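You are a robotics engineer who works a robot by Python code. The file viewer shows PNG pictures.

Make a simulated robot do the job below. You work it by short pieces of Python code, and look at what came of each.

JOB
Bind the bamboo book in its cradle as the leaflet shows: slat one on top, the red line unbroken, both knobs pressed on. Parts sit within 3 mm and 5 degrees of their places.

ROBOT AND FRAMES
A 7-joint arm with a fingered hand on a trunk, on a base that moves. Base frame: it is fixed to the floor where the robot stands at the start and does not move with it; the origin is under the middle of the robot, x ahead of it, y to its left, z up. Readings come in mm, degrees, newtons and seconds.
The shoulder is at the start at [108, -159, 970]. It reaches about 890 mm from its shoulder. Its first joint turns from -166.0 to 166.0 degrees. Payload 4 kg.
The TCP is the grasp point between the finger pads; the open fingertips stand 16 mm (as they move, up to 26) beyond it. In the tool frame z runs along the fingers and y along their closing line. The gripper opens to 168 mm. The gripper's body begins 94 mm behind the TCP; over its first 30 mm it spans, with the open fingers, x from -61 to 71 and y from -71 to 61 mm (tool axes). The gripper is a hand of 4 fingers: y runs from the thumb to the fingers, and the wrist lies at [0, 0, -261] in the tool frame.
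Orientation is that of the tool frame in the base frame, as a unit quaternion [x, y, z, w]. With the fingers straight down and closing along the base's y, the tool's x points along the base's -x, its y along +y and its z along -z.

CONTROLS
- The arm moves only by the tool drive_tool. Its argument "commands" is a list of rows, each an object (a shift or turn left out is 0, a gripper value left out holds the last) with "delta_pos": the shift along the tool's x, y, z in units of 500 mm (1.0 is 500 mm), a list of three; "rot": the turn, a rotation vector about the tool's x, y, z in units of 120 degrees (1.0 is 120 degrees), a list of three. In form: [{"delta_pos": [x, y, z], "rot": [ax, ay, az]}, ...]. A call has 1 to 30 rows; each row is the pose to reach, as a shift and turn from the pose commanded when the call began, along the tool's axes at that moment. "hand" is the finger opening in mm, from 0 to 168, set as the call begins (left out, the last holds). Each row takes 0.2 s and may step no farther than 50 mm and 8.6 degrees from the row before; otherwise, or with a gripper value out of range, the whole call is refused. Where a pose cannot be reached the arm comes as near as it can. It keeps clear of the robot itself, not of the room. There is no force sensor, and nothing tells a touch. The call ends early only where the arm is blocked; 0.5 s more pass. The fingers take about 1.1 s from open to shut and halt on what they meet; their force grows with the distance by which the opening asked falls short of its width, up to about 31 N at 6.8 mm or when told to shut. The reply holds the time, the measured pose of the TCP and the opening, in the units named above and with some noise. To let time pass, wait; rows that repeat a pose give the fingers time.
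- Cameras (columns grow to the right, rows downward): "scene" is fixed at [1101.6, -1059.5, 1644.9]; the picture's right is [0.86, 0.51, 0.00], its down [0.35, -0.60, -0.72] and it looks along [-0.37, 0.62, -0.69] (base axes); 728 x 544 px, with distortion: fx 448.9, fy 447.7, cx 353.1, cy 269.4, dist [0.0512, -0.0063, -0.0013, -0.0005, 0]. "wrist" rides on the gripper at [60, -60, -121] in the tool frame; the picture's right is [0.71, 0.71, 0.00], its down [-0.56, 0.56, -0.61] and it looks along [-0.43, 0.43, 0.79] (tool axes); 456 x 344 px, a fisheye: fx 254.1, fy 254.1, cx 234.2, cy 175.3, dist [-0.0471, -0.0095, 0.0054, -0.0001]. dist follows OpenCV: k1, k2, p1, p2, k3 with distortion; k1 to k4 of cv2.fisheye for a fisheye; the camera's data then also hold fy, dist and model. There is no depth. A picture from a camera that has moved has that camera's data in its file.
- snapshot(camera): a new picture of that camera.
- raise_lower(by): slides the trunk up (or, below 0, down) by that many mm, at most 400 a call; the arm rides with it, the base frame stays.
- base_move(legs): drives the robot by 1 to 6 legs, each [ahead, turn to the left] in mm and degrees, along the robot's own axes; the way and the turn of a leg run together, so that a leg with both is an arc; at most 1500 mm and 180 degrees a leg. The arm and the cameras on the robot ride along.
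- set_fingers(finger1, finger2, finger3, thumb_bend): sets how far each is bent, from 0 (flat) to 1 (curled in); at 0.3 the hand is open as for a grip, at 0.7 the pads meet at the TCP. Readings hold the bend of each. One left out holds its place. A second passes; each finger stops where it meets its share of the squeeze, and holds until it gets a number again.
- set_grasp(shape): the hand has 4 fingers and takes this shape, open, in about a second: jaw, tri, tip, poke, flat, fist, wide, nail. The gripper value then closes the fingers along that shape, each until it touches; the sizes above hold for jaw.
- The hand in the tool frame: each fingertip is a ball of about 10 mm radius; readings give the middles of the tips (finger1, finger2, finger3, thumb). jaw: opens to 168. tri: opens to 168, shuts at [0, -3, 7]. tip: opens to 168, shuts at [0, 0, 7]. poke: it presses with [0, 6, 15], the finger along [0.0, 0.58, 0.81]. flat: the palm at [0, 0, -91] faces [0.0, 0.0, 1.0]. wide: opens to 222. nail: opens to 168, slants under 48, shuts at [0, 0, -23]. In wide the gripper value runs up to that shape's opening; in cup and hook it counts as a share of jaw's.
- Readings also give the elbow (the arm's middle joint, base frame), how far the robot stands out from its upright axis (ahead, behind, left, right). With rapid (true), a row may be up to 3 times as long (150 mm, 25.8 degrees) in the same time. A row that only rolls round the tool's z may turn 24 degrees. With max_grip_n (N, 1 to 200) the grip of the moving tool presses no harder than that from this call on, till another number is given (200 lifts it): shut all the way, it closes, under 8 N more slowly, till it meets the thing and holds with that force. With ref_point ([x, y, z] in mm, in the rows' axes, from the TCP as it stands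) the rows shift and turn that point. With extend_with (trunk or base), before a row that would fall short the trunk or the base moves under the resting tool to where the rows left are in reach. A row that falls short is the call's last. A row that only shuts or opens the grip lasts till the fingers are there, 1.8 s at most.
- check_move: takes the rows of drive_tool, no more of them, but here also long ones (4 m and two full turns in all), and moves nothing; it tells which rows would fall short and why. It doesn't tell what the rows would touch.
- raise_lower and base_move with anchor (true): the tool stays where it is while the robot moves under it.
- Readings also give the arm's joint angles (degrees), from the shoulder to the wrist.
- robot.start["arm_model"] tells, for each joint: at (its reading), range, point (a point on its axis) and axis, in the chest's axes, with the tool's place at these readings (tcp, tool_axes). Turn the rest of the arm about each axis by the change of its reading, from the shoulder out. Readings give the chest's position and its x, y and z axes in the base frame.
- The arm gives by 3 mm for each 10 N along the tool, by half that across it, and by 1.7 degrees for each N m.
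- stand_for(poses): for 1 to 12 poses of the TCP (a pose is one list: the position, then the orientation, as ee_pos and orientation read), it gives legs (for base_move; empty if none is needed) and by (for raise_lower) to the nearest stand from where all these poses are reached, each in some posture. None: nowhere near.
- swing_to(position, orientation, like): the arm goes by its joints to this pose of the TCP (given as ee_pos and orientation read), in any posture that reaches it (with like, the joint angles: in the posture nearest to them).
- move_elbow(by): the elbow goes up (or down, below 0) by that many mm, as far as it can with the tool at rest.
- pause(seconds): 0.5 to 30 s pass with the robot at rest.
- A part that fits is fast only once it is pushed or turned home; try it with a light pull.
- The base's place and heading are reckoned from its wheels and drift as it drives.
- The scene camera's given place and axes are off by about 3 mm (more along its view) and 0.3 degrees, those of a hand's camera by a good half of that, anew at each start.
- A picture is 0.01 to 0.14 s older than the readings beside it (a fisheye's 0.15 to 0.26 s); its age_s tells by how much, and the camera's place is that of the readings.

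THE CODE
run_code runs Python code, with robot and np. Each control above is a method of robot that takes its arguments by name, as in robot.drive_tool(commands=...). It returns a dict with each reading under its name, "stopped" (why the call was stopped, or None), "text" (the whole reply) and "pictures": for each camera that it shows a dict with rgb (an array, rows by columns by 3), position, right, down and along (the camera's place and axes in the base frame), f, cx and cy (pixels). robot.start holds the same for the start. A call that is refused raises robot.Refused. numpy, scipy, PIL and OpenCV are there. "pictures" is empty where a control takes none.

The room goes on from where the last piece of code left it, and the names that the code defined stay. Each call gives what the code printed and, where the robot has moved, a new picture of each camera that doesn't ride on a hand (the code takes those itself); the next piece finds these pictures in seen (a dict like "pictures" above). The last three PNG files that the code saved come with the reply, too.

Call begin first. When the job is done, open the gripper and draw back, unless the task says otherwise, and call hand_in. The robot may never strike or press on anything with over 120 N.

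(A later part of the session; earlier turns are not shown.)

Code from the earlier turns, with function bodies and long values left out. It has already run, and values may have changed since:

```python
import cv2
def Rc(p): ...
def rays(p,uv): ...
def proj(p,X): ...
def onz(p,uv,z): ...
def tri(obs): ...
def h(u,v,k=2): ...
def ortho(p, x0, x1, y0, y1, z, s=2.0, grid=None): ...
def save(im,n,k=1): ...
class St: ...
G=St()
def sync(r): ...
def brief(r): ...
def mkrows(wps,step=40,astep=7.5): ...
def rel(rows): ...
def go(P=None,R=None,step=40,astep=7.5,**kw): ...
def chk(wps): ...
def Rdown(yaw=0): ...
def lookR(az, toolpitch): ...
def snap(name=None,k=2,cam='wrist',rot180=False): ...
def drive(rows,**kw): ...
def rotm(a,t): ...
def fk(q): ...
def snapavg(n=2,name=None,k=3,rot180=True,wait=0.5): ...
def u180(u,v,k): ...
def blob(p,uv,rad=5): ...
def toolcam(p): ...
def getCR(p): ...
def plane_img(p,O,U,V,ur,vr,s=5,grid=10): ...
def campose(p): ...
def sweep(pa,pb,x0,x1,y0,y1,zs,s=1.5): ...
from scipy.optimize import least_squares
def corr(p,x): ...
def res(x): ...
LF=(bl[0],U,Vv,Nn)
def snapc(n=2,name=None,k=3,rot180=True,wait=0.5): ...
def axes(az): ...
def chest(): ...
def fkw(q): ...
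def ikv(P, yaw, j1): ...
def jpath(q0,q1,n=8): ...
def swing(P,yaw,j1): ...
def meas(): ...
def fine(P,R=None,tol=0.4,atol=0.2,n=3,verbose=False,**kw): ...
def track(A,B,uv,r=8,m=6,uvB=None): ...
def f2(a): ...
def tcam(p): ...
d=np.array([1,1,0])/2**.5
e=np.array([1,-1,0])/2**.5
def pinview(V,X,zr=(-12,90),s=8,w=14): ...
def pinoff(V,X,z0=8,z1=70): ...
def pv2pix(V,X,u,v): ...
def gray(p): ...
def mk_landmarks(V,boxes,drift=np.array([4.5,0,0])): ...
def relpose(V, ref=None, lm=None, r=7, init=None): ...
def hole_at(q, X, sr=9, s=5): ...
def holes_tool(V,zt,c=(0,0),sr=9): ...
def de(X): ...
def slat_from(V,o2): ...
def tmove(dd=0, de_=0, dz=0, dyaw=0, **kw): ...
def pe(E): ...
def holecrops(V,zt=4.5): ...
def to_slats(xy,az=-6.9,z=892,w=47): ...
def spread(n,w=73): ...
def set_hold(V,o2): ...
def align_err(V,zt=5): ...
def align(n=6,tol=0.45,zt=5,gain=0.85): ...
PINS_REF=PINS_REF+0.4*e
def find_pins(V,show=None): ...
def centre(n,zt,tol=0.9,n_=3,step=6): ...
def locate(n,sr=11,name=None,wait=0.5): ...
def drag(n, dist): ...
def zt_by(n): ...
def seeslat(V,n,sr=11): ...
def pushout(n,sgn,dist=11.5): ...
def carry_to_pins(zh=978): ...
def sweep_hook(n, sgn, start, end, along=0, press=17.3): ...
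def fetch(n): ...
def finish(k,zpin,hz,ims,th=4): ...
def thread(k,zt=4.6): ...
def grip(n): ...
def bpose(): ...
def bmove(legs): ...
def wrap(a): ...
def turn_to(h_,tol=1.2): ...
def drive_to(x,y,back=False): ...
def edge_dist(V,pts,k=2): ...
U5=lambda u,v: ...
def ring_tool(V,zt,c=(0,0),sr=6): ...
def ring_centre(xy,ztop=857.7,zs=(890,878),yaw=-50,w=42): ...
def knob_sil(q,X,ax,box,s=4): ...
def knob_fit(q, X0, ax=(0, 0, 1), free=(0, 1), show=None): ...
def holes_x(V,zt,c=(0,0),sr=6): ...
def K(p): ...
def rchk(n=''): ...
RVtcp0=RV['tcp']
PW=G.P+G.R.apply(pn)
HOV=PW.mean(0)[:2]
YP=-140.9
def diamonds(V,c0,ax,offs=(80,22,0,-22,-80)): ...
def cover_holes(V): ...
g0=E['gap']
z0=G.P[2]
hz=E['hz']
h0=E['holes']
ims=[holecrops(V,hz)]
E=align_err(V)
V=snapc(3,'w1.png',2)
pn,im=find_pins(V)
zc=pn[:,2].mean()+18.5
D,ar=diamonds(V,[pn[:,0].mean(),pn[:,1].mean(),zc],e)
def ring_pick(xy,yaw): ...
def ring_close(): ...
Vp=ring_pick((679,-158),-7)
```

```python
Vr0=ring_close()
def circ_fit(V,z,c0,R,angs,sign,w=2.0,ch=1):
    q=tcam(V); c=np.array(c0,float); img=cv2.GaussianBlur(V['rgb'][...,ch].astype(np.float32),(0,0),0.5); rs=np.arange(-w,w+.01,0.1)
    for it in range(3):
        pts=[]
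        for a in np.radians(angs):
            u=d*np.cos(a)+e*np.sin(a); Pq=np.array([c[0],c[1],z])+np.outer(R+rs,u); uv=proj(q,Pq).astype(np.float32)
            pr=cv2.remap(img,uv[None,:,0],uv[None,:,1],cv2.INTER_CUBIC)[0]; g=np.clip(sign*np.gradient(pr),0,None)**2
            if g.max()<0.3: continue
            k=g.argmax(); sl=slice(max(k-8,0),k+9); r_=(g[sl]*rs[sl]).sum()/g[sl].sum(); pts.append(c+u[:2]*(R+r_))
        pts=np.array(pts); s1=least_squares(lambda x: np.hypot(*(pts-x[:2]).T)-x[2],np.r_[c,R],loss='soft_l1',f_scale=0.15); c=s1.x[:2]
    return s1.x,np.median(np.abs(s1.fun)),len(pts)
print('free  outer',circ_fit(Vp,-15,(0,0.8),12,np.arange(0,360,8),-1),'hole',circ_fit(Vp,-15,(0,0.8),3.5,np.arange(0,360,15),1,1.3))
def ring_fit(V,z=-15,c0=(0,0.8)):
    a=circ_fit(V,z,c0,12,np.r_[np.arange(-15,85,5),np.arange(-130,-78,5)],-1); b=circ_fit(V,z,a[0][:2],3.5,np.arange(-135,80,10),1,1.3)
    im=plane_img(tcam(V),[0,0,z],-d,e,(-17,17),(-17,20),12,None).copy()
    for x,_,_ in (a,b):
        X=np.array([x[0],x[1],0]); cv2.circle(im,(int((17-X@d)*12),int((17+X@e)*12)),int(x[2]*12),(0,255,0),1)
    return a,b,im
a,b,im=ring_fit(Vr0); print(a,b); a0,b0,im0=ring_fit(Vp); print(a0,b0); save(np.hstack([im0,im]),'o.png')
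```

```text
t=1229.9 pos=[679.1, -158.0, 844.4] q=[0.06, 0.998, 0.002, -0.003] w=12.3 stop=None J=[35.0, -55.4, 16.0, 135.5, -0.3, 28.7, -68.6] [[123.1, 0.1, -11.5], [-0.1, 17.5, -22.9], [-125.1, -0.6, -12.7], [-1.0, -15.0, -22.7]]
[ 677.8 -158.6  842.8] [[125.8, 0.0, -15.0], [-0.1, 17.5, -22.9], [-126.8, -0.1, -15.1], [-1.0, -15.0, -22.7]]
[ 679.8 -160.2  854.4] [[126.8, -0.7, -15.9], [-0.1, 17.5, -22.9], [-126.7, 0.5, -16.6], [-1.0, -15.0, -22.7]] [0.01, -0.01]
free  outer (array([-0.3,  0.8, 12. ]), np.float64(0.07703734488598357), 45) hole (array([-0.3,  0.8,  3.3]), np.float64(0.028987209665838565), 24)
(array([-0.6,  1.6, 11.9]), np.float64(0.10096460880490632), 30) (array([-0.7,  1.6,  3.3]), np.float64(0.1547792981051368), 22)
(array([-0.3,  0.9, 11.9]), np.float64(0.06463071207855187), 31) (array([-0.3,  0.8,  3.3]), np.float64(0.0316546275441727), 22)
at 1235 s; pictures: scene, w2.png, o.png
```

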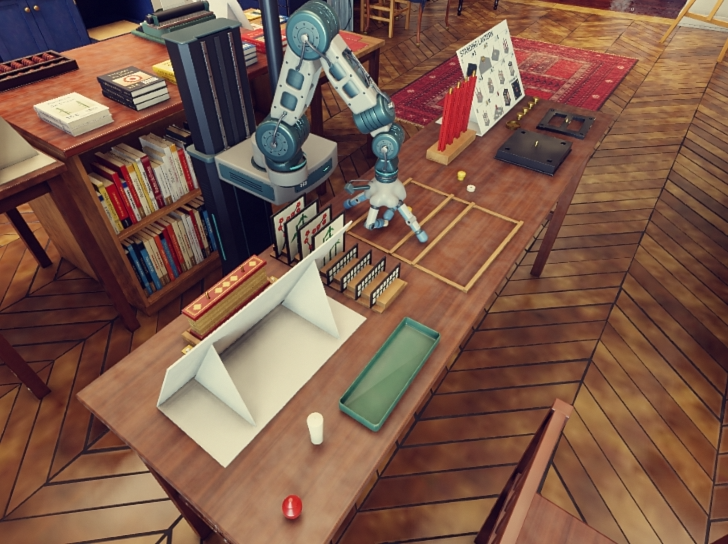

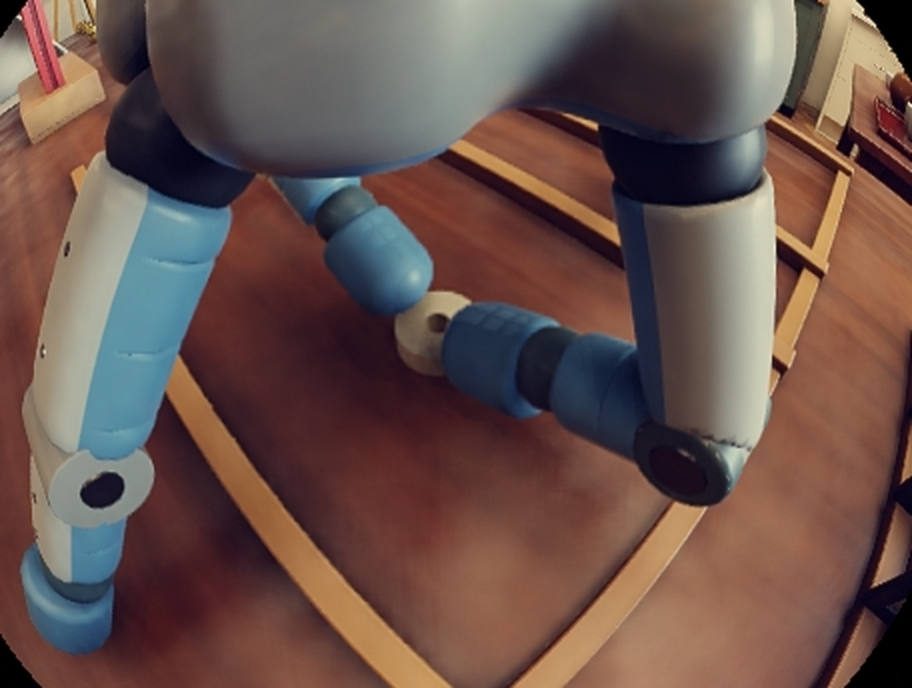

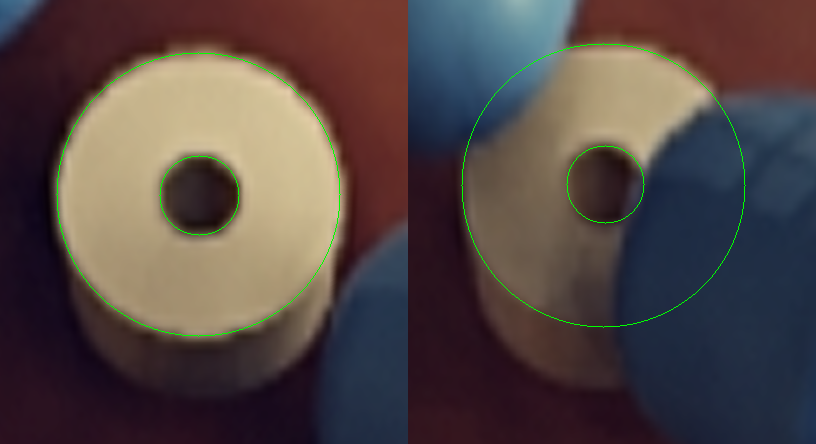

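```python
YR=-134; RH=np.array([-0.65,1.6,-15.])
def carry_ring(i,z=995,yaw=YR):
    P=G.P.copy(); T=PW[i][:2]
    wp=[([P[0],P[1],900],None),([P[0],P[1],950],None)]
    if P[1]>0: wp+=[([730,0,1000],None)]
    wp+=[([650,-190,1040],Rdown(-50)),([537,-380,1050],Rdown(-95)),([525,-560,1045],Rdown(yaw)),([*T,1020],None),([*T,z],None)]
    return drive(mkrows(wp,22,5))
carry_ring(1); print(G.ok,brief(G.r))
V=snapc(3,'w1.png',2); R_,t_,n_,m_=relpose(V); pins=R_.apply(PINS_REF)+t_; print(pins,n_,m_)
pn,im=find_pins(V); a,b,im2=ring_fit(V); print(a,b); save(np.hstack([cv2.resize(im,(222,444)),im2]),'o.png')
```

```text
True t=1245.5 pos=[522.1, -669.6, 995.9] q=[0.921, 0.391, -0.003, 0.001] w=113.0 stop=None J=[69.0, -11.4, 27.1, 81.7, 0.9, 71.0, -20.4]
[[ 78.7 -63.1  32. ]
 [  0.2  -1.   32.6]] 35 0.08923836843907829
(array([-0.3,  1.1, 12.5]), np.float64(0.4896272920549265), 28) (array([-0.6,  1.8,  3.4]), np.float64(0.03185805675966824), 22)
at 1246 s; pictures: scene, w1.png, o.png
```

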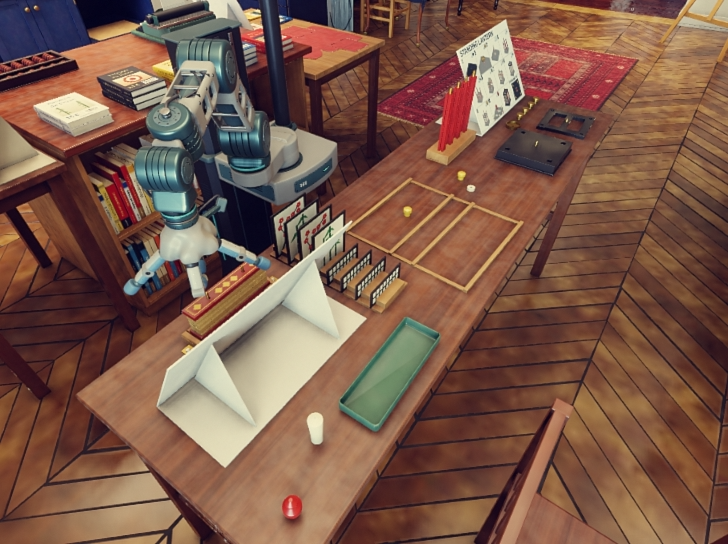

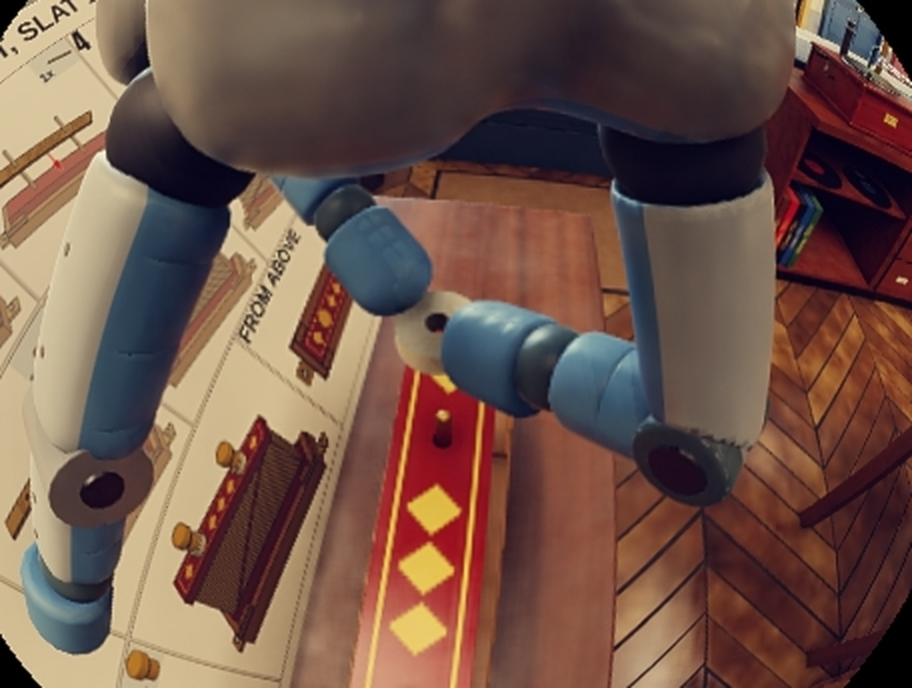

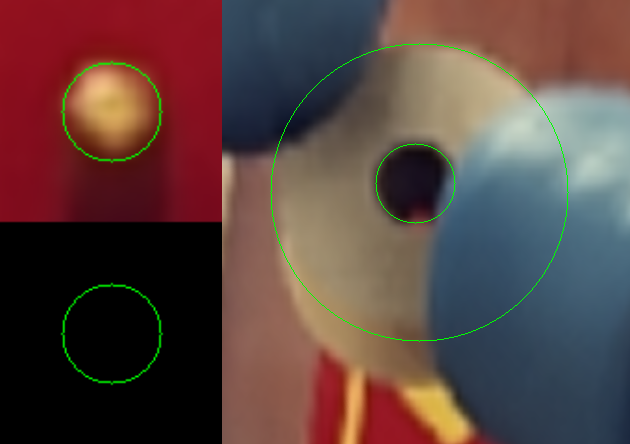

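```python
def pin_now(i,n=2,wait=0.5):
    V=snapc(n,wait=wait); R_,t_,n_,m_=relpose(V); return (R_.apply(PINS_REF)+t_)[i],V,n_,m_
def servo(i,tgt,tol=0.5,n=6,gain=0.75,step=4):
    for k in range(n):
        pn,V,n_,m_=pin_now(i); err=pn-np.array(tgt); print('  pin-target',f2(err),n_,f2(m_)); assert n_>=15 and np.hypot(*err[:2])<8
        if (np.hypot(*err[:2])<tol and abs(err[2])<1.2) or k==n-1: break
        go(G.P+G.R.apply([err[0]*gain,err[1]*gain,err[2] if abs(err[2])>1 else 0]),step=step)
    return err,V
def ring_thread(i):
    err,V=servo(i,[RH[0],RH[1],6],1.0,3)
    a,b,im=ring_fit(V); print('hole',b); RH[:2]=b[0][:2]; assert abs(RH[0])<3 and abs(RH[1])<3
    err,V0=servo(i,[RH[0],RH[1],-4],0.55,7); assert np.hypot(*err[:2])<1.1
    z0=G.P[2]-err[2]; ims=[ring_fit(V0)[2]]
    for dz in (5.5,9,13):
        go([*G.P[:2],z0-dz],step=2.5); pn,V,n_,m_=pin_now(i,1); sh=track(V0,V,u180(420,325,2),8); print(' down',dz,'pin',f2(pn),n_,'slip',f2(sh)); ims.append(ring_fit(V)[2])
        if pn[2]+4+dz>2.3 or np.abs(sh).max()>2: print('not through'); break
    save(np.hstack(ims),'o.png',0.8); save(V['rgb'][::-1,::-1].copy(),'w1.png',2); return z0,V0
z0,V0=ring_thread(1)
```

```text
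pin-target [0.95, -2.59, 26.65] 35 0.07
  pin-target [0.86, -0.16, -0.75] 33 0.08
hole (array([-0.6,  1.8,  3.4]), np.float64(0.04550454546658966), 22)
  pin-target [0.71, -0.41, 9.24] 33 0.07
  pin-target [0.59, 0.12, 0.22] 31 0.08
  pin-target [-0.51, -0.2, -0.25] 33 0.09
 down 5.5 pin [-0.84, 2.04, -8.89] 33 slip [-0.07, 0.18]
 down 9 pin [-0.23, 1.61, -11.88] 33 slip [0.12, 0.14]
 down 13 pin [0.36, 2.36, -14.14] 33 slip [0.25, 0.04]
not through
at 1257 s; pictures: scene, o.png, w1.png
```

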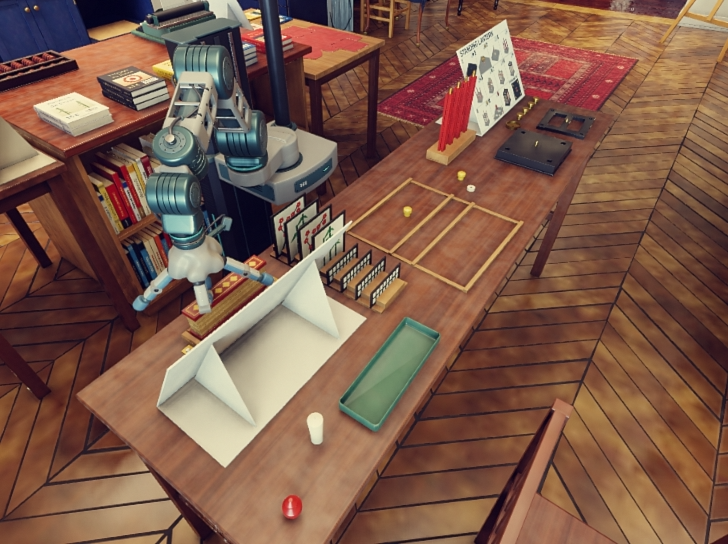

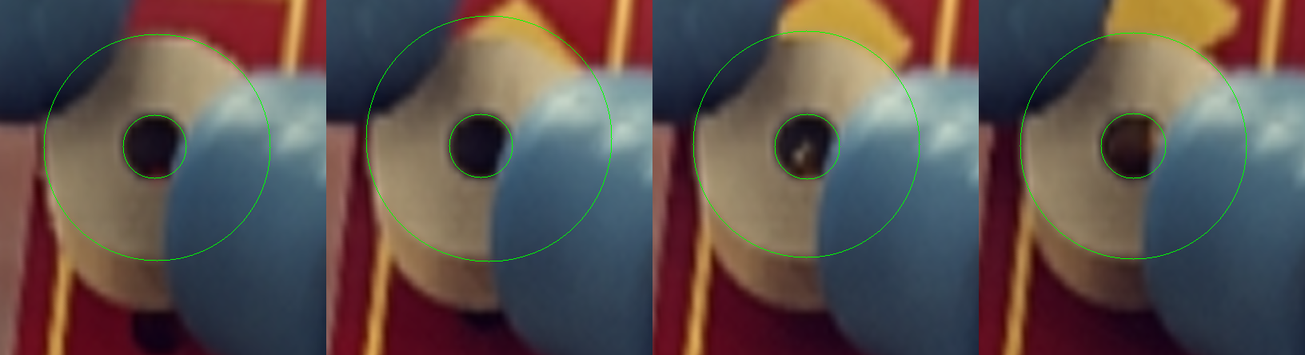

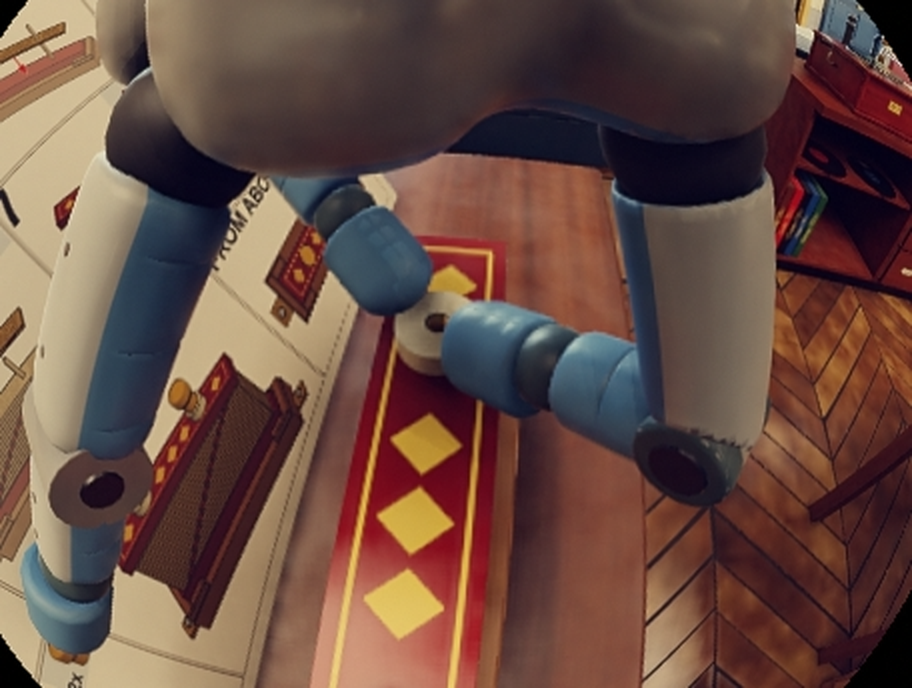

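```python
pn,V,n_,m_=pin_now(1,3); print(pn,n_,V['tcp'][0]-G.P,V['ee'][0]-G.P,G.r['fingertips'],brief(G.r))
R_,t_,n_,m_=relpose(V)
for tip in G.r['fingertips']:
    Xr=R_.inv().apply(np.array(tip)-t_); W=RVtcp0[0]+RVtcp0[1].apply(Xr); print(W,(W-LF[0])@LF[3])
print(np.degrees((V['tcp'][1]*G.R.inv()).as_rotvec()))
S=snap(cam='scene'); save(S['rgb'][200:380,110:330],'o.png',4)
```

```text
[  0.4   2.4 -14.1] 33 [-0.3 -0.1 -1. ] [ 0.4 -1.9  0.4] [[126.8, -0.7, -15.9], [-0.1, 17.5, -22.9], [-126.7, 0.5, -16.6], [-1.0, -15.0, -22.7]] t=1257.3 pos=[522.4, -669.1, 946.8] q=[0.921, 0.391, -0.002, 0.002] w=113.0 stop=None J=[71.9, -15.3, 30.1, 87.1, 0.6, 62.6, -19.1]
[ 599.5 -570.4  962.6] 41.153383473449495
[ 526.2 -675.6  970.2] 97.70381927120782
[ 427.4 -756.6  964.4] 171.77296781996236
[ 501.9 -654.1  969.9] 120.56731764048328
[-0.3  0.3 -0. ]
at 1257 s; pictures: scene, o.png
```

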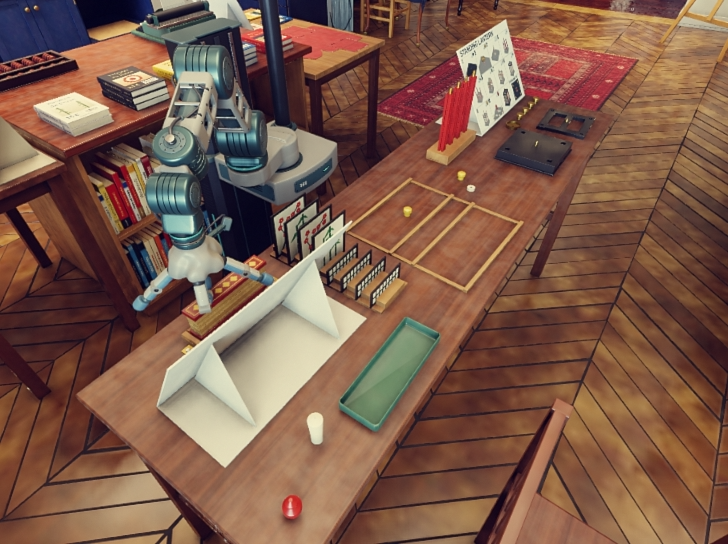

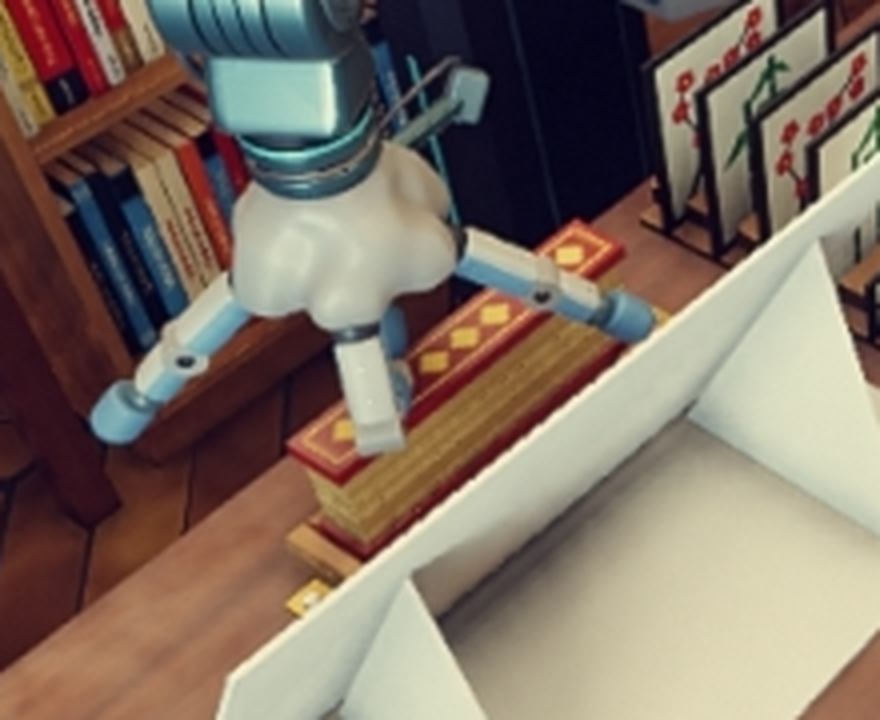

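```python
def ring_seat(i,V0,pn):
    ims=[]
    for tz in (-18,-21.5,-23.8):
        err=pn-np.array([RH[0],RH[1],tz]); go(G.P+G.R.apply([err[0]*0.6,err[1]*0.6,err[2]]),step=2.5)
        pn,V,n_,m_=pin_now(i,2); sh=track(V0,V,u180(412,330,2),7); print(' aim',tz,'pin',f2(pn),n_,'slip',f2(sh),f2(V['ee'][0]-G.P)); ims.append(ring_fit(V)[2])
        if np.abs(sh).max()>1.5: print('slip'); break
    save(np.hstack(ims),'o.png',0.8); save(V['rgb'][::-1,::-1].copy(),'w1.png',2); return pn
pn=ring_seat(1,V0,pn)
```

```text
aim -18 pin [-1.0, 1.55, -20.25] 32 slip [0.02, 0.55] [-0.21, -0.95, 0.87]
 aim -21.5 pin [-0.86, 1.5, -21.87] 32 slip [-0.17, 0.92] [-0.12, -1.21, -0.98]
 aim -23.8 pin [-0.67, 1.52, -23.29] 32 slip [-0.32, 1.43] [-0.67, 0.06, -0.35]
at 1261 s; pictures: scene, o.png, w1.png
```

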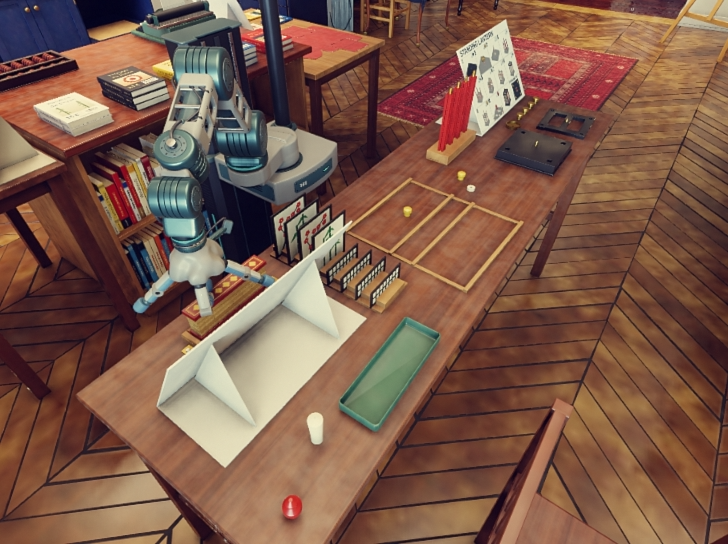

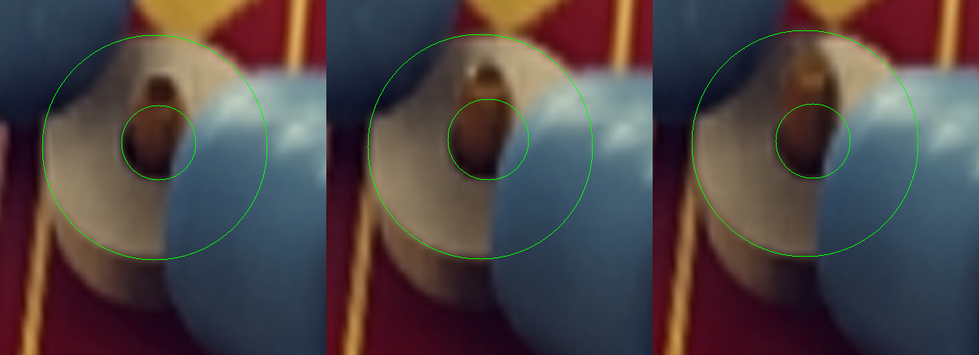

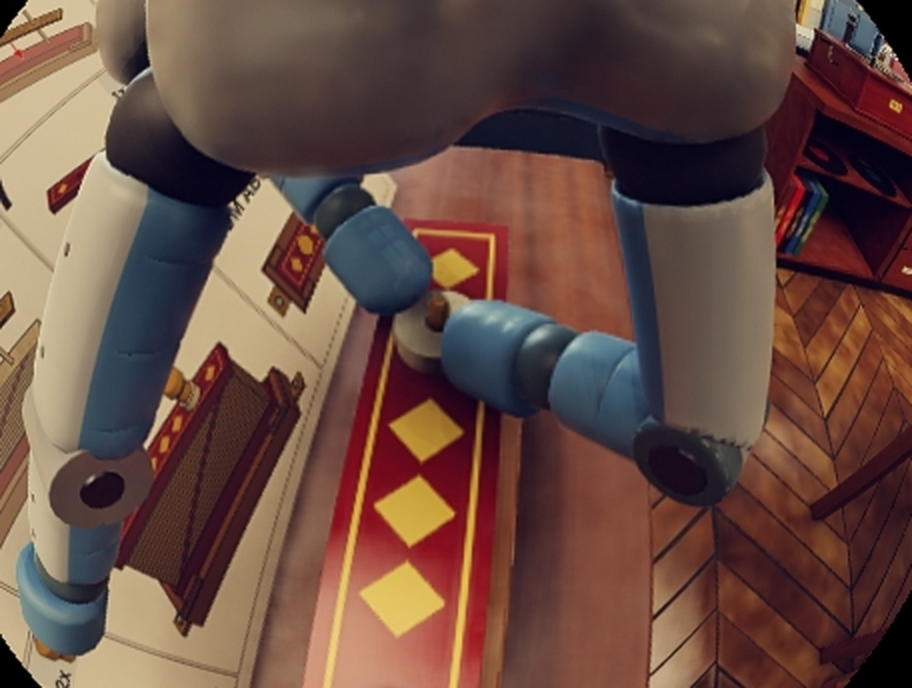

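```python
go(hand=38); V1=snapc(2,'w1.png',2); print(G.r['fingertips'])
go([*G.P[:2],985],step=10); V=snapc(3,'w2.png',2); pn,im=find_pins(V); print(pn); save(im,'o.png',2)
```

```text
[[124.2, -0.7, -13.4], [0.1, 29.3, -23.1], [-123.8, 0.4, -12.8], [-0.3, -27.9, -23.9]]
[[ 78.5 -61.3  21.1]
 [ -0.    0.9  21.7]]
at 1264 s; pictures: scene, w1.png, w2.png, o.png
```

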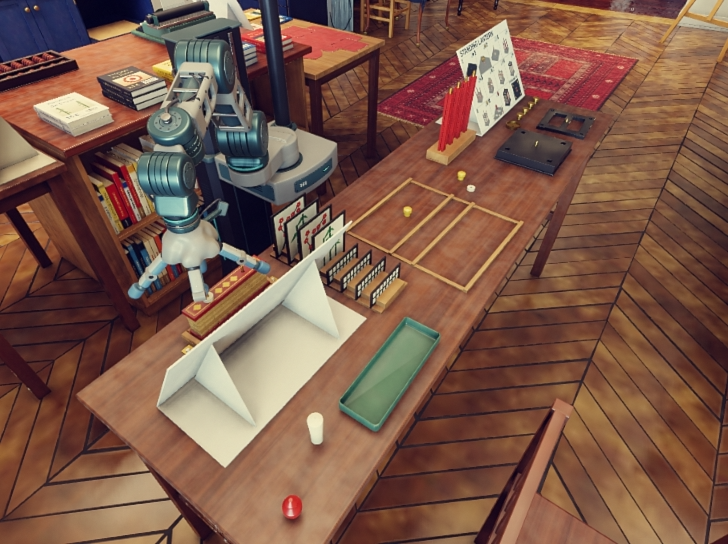

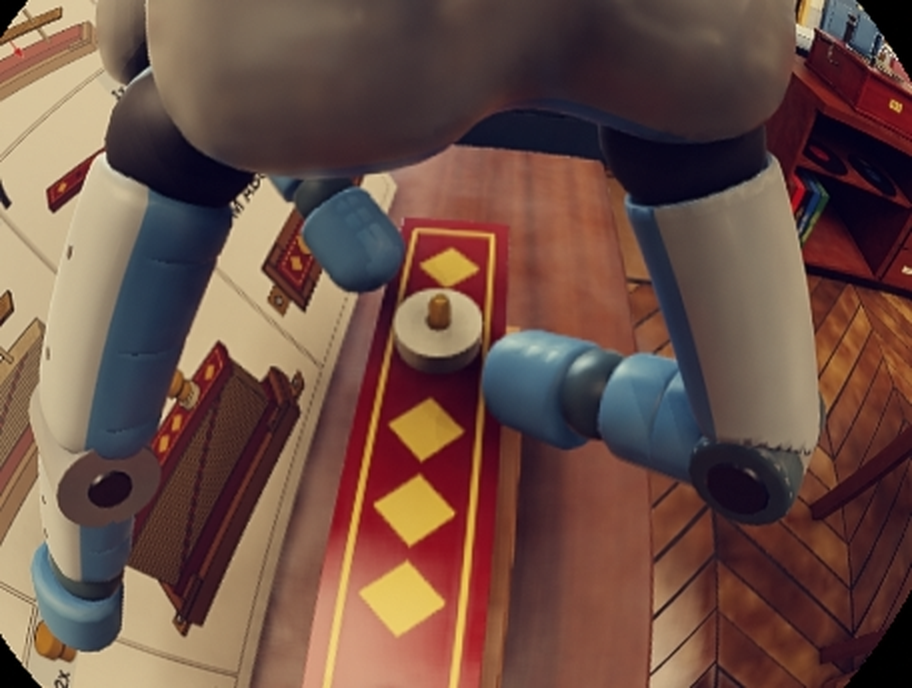

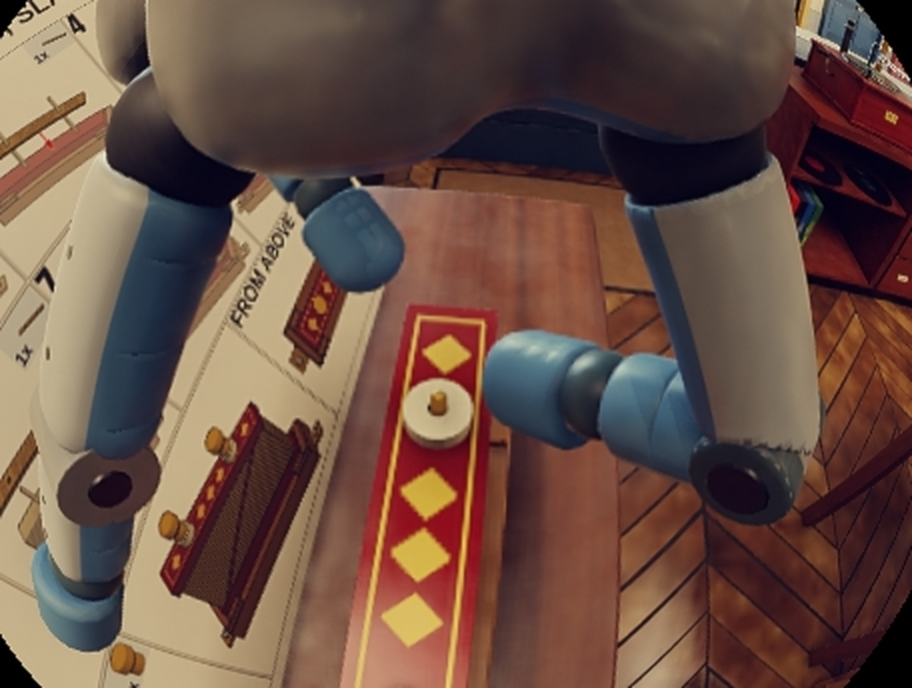

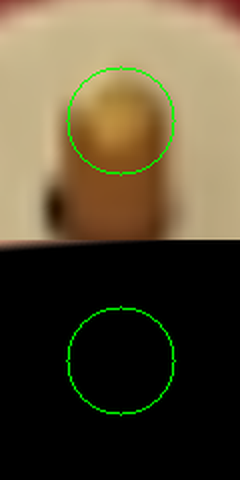

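```python
drive(mkrows([([*G.P[:2],1020],None),([525,-560,1045],None),([537,-380,1050],Rdown(-95)),([650,-190,1040],Rdown(-50)),([740,0,1000],Rdown(-20)),([829,148,960],Rdown(-7))],30,6)); print(G.ok,brief(G.r))
Vp=ring_pick((829,148),-7)
```

```text
True t=1272.3 pos=[827.8, 147.4, 957.8] q=[0.06, 0.998, -0.003, -0.002] w=37.7 stop=None J=[-2.0, -40.7, 37.0, 73.6, 0.1, 69.7, -46.4]
[-3.6 -2.9 34.5] 0.9611222743988037
872 [[1.28, 0.05, 13.03]] 0.97 6.37 [-0.14, -0.86, -0.97] [-1.21, 0.11, -0.9]
854 [[-0.32, -0.06, -4.84]] 0.97 6.42 [-0.93, -0.35, -0.84] [-0.29, -0.57, -0.8]
[832.69, 144.48, 845.82] [831.7, 146.1, 847.5] [  1.1  -0.3 -12.2]
[830.82, 144.4, 844.23] [831.3, 144.7, 842.9] [[124.3, 0.0, -14.2], [0.3, 26.6, -22.3], [-125.7, 0.3, -14.5], [-0.5, -27.3, -23.9]] (array([ -0.4,  -0.3, -14.7]), 0.9656215906143188, np.float32(6.4217544))
at 1284 s; pictures: scene, w1.png
```

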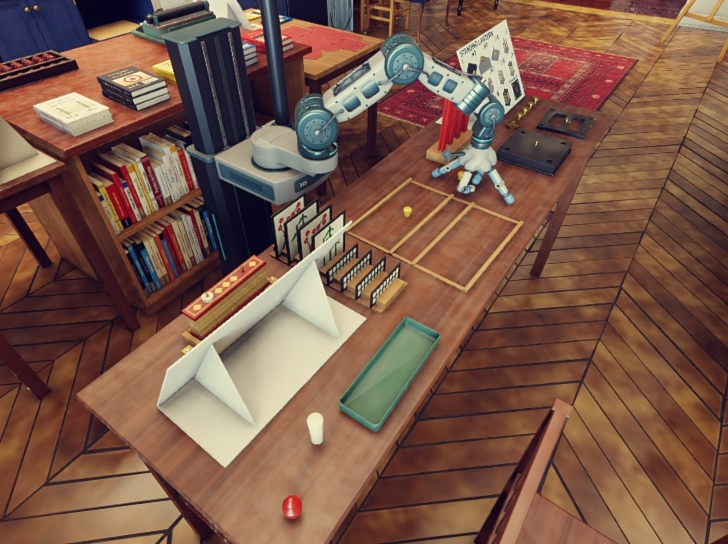

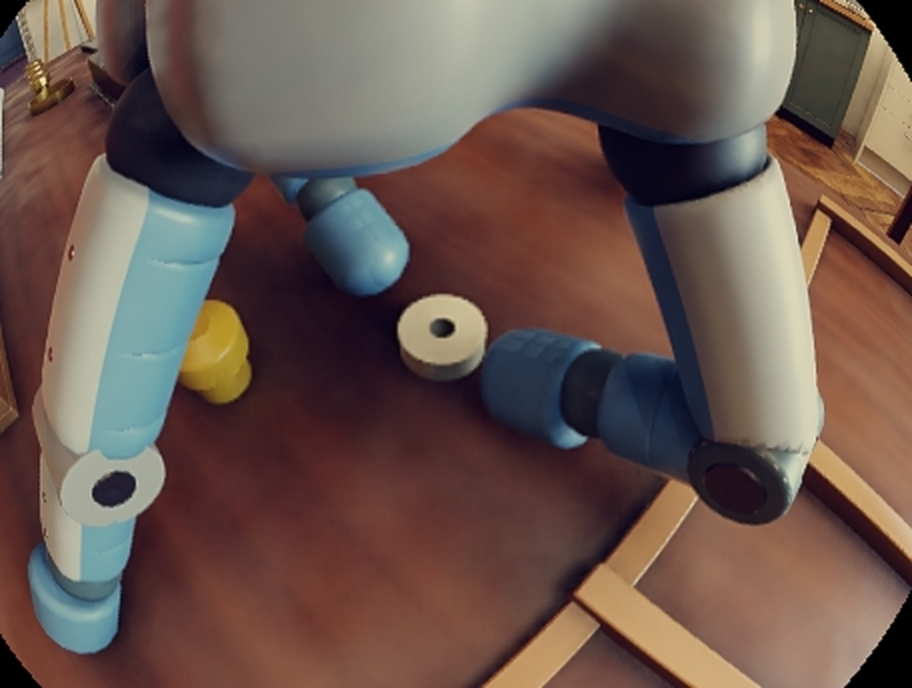

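```python
go(G.P+[0,0,-0.6]); Vr0=ring_close(); a,b,im1=ring_fit(Vr0); print(a,b); RH[:2]=b[0][:2]
carry_ring(0); print(G.ok,brief(G.r))
V=snapc(3,'w1.png',2); R_,t_,n_,m_=relpose(V); pins=R_.apply(PINS_REF)+t_; print(pins,n_,m_)
pn,im=find_pins(V); a,b,im2=ring_fit(V); print(a,b); save(np.hstack([im1,cv2.resize(im,(222,444)),im2]),'o.png')
```

```text
t=1287.4 pos=[830.7, 145.4, 843.7] q=[0.061, 0.998, -0.001, 0.0] w=12.5 stop=None J=[-0.7, -41.9, 47.8, 79.0, 0.0, 53.2, -46.5] [[123.6, -0.7, -12.2], [-0.1, 15.7, -22.9], [-122.9, -0.3, -11.8], [0.3, -15.7, -22.6]]
[830.8 143.9 841.7] [[128.5, 0.0, -17.7], [-0.4, 16.8, -23.5], [-131.4, 0.2, -20.4], [-0.5, -14.2, -23.4]]
[829.8 143.8 853.9] [[131.3, 0.6, -20.0], [-0.4, 16.8, -23.5], [-131.4, 0.2, -20.4], [0.6, -15.0, -24.0]] [-0.12, -0.02]
(array([-0.9,  1. , 12.3]), np.float64(0.10480399059125123), 30) (array([-1.1,  1.7,  3.1]), np.float64(0.15622452583654312), 22)
True t=1304.0 pos=[532.0, -570.6, 993.8] q=[0.921, 0.39, -0.001, -0.001] w=116.7 stop=None J=[69.2, -20.0, 10.3, 106.0, 0.1, 63.9, -11.2]
[[  0.4  -0.5  31.3]
 [-77.9  61.8  31.2]] 52 0.10047520962484668
(array([-1.7,  1.7, 12.6]), np.float64(0.21158856919464064), 25) (array([-0.9,  1.8,  3.3]), np.float64(0.09476586288816358), 22)
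at 1305 s; pictures: scene, w2.png, w1.png, o.png
```

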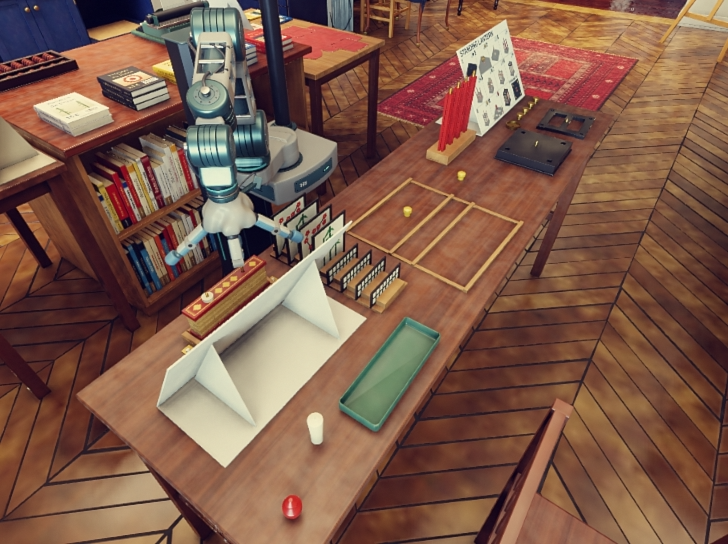

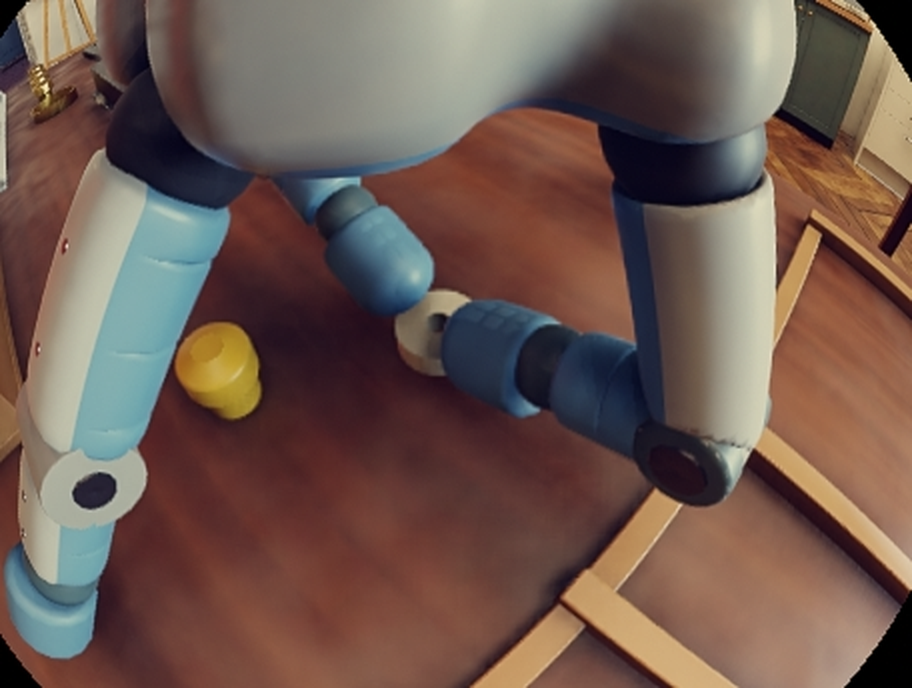

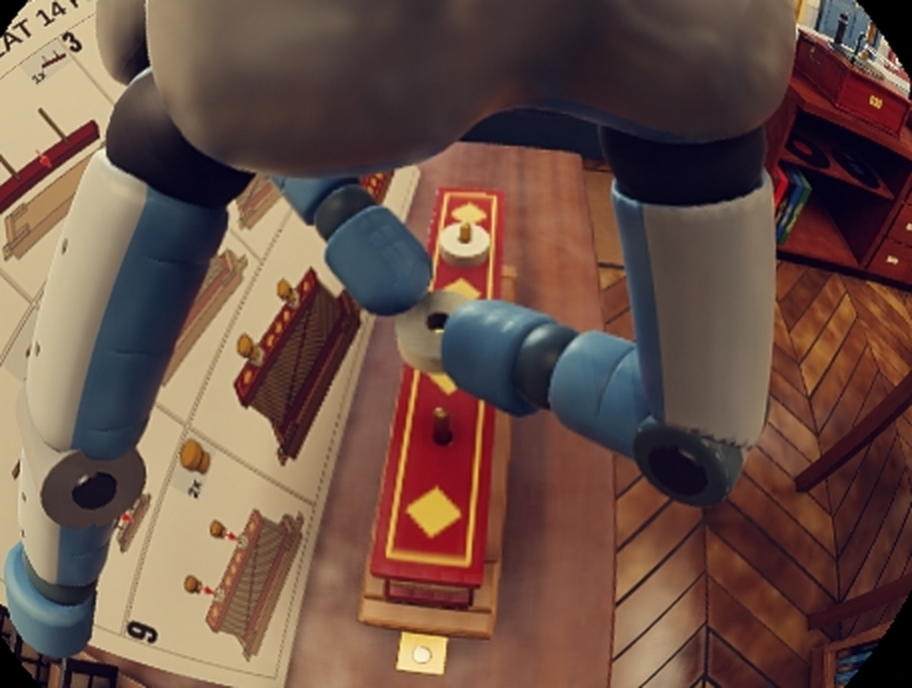

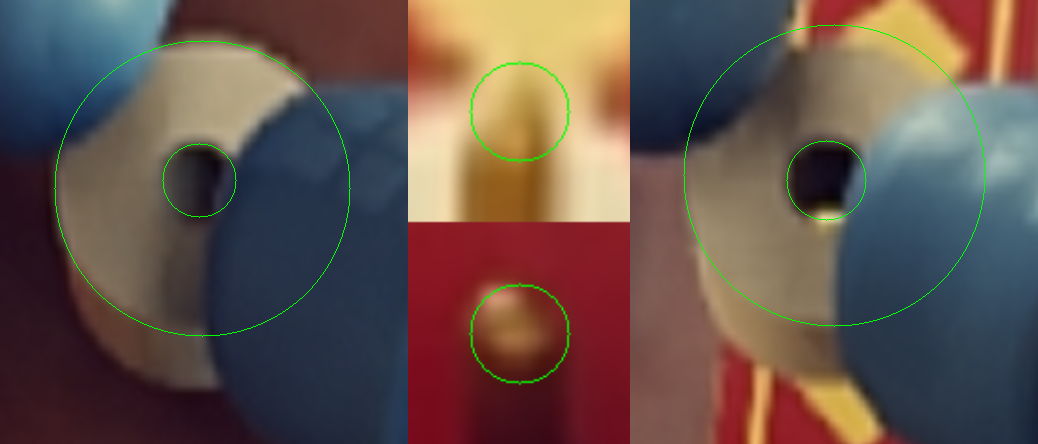

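```python
RH[:2]=(-0.85,1.7)
err,V=servo(0,[RH[0],RH[1],6],1.0,3)
err,V0=servo(0,[RH[0],RH[1],-4],0.5,7); assert np.hypot(*err[:2])<1.1
z0=G.P[2]-err[2]; ims=[ring_fit(V0)[2]]
for dz in (5.5,9,13):
    go([*G.P[:2],z0-dz],step=2.5); pn,V,n_,m_=pin_now(0,1); sh=track(V0,V,u180(412,330,2),7); print(' down',dz,'pin',f2(pn),n_,'slip',f2(sh)); ims.append(ring_fit(V)[2])
    if pn[2]+4+dz>3.2 or np.abs(sh).max()>1.5: print('not through'); break
save(np.hstack(ims),'o.png',0.8); save(V['rgb'][::-1,::-1].copy(),'w1.png',2)
```

```text
pin-target [1.25, -2.24, 25.46] 52 0.1
  pin-target [0.45, -1.31, 0.78] 50 0.09
  pin-target [0.21, 0.2, 0.9] 50 0.13
  pin-target [0.17, 0.28, 10.93] 50 0.13
  pin-target [0.17, 0.45, -1.54] 48 0.11
  pin-target [0.24, 0.69, 0.94] 49 0.13
  pin-target [0.2, 0.73, 0.87] 49 0.13
  pin-target [-0.62, 0.56, 1.09] 49 0.14
  pin-target [-0.28, -0.69, -0.42] 49 0.12
  pin-target [-0.25, -0.66, -0.34] 49 0.12
 down 5.5 pin [-0.42, 0.99, -9.53] 48 slip [-0.04, 2.02]
not through
at 1316 s; pictures: scene, o.png, w1.png
```

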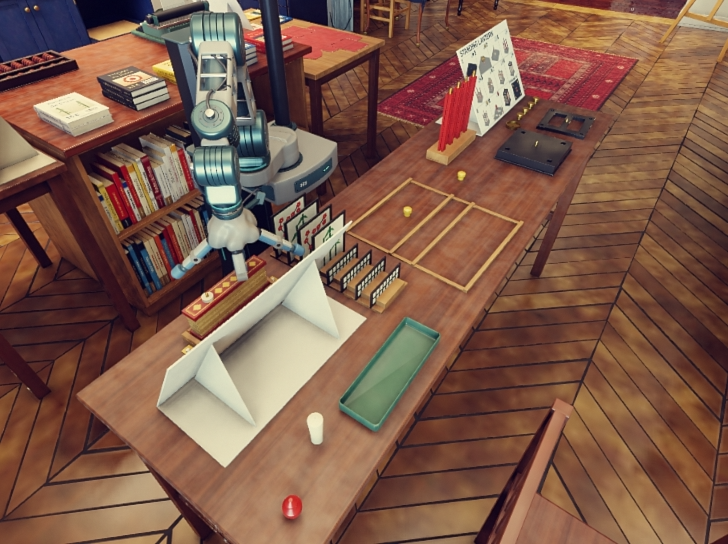

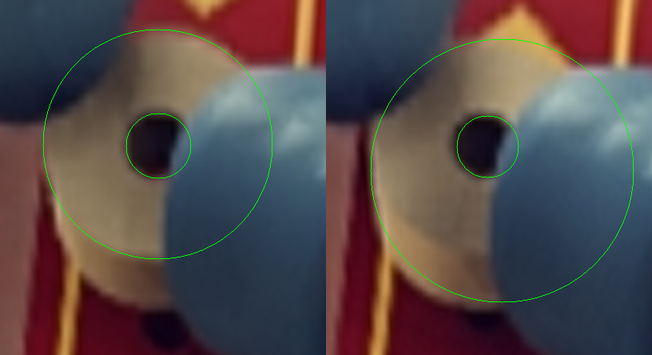

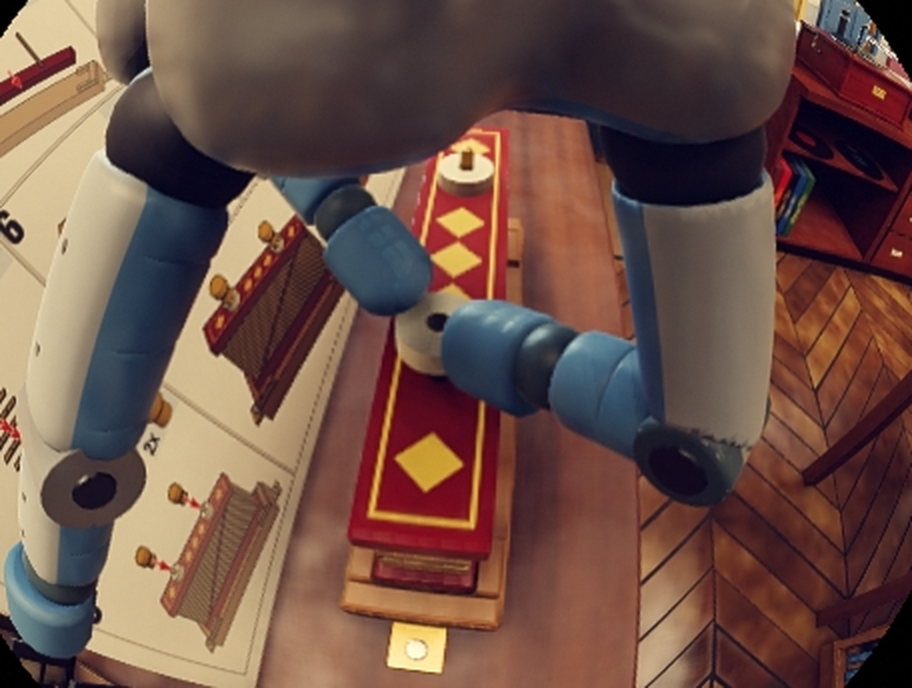

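```python
hh0=circ_fit(V0,-15,RH[:2],3.5,np.arange(-135,80,10),1,1.3)[0]; ims=[]
for tz in (-13,-17,-21,-23.5):
    err=pn-np.array([RH[0],RH[1],tz]); go(G.P+G.R.apply([err[0]*0.5,err[1]*0.5,err[2]]),step=2.5)
    pn,V,n_,m_=pin_now(0,2); hh=circ_fit(V,-15,RH[:2],3.5,np.arange(-40,80,10),1,1.3)[0]; print(' aim',tz,'pin',f2(pn),n_,'hole',f2(hh),f2(V['ee'][0]-G.P)); ims.append(ring_fit(V)[2])
    if pn[2]-tz>2.5: print('lag'); break
save(np.hstack(ims),'o.png',0.8); save(V['rgb'][::-1,::-1].copy(),'w1.png',2); print(hh0)
```

```text
aim -13 pin [-0.48, 1.41, -12.77] 48 hole [-0.96, 1.68, 3.41] [-1.18, -0.4, 0.59]
 aim -17 pin [-0.55, 1.93, -17.05] 47 hole [-0.85, 1.83, 3.25] [-1.01, -0.94, -0.58]
 aim -21 pin [-0.82, 1.52, -20.96] 47 hole [-1.64, 1.5, 3.97] [-1.3, -1.86, -2.04]
 aim -23.5 pin [-0.77, 1.39, -22.87] 47 hole [-1.24, 1.52, 3.54] [-0.44, -1.04, -0.29]
[-1.   1.6  3.5]
at 1321 s; pictures: scene, o.png, w1.png
```

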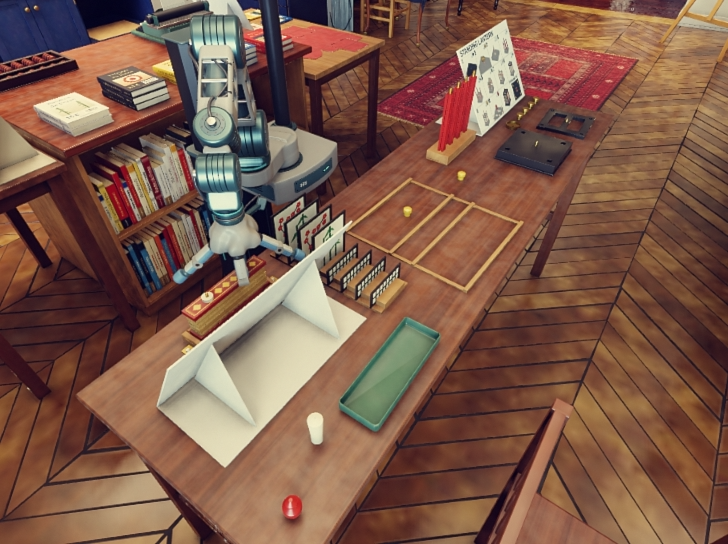

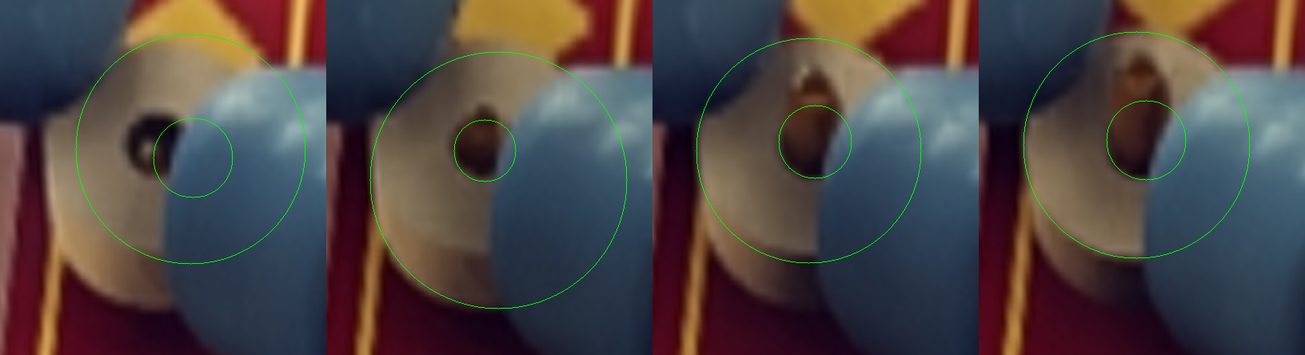

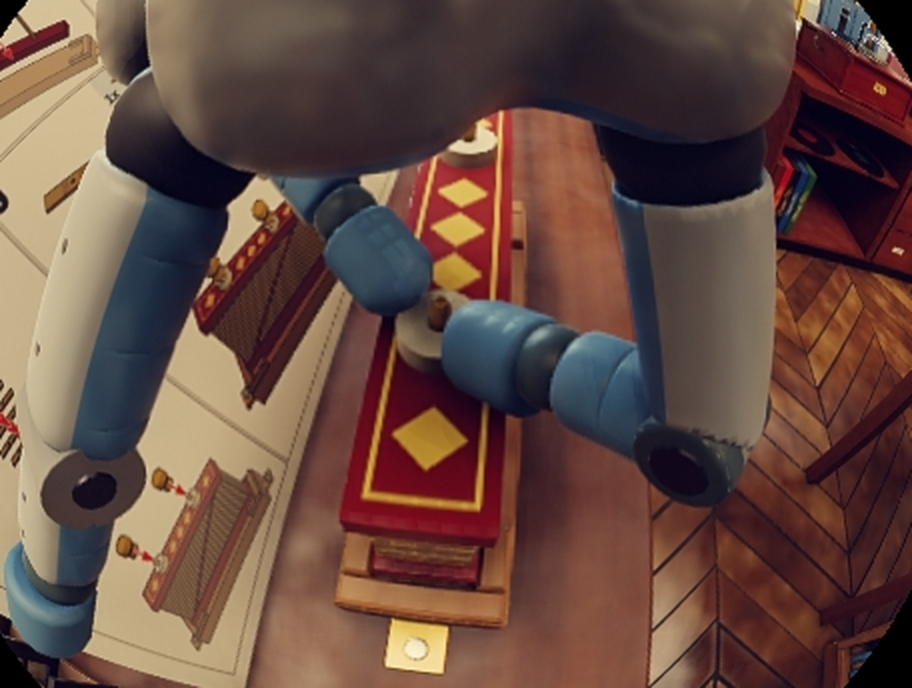

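```python
go(hand=38); G.r=robot.pause(seconds=0.5)
go([*G.P[:2],985],step=10); V=snapc(4,'w2.png',2); pn,im=find_pins(V); print(pn)
go([520,-600,1030],Rdown(YP),step=15,max_grip_n=30); G.r=robot.set_grasp(shape='jaw'); go(hand=110); print(brief(G.r))
go([515,-625,1000],Rdown(-50),step=12,astep=7); print(brief(G.r)); V1=snapc(4,'w1.png',2)
```

```text
[[ -0.6   1.1  21.6]
 [-78.9  63.4  21.5]]
t=1328.6 pos=[519.2, -601.3, 1030.6] q=[0.942, 0.337, 0.001, 0.0] w=109.9 stop=None J=[68.7, -14.9, 12.0, 96.3, -0.3, 71.8, -8.9]
t=1331.8 pos=[513.5, -626.2, 1000.7] q=[0.424, 0.905, 0.001, 0.001] w=110.2 stop=None J=[80.6, -28.8, 20.0, 91.2, -0.3, 68.6, -97.3]
at 1332 s; pictures: scene, w2.png, w1.png
```

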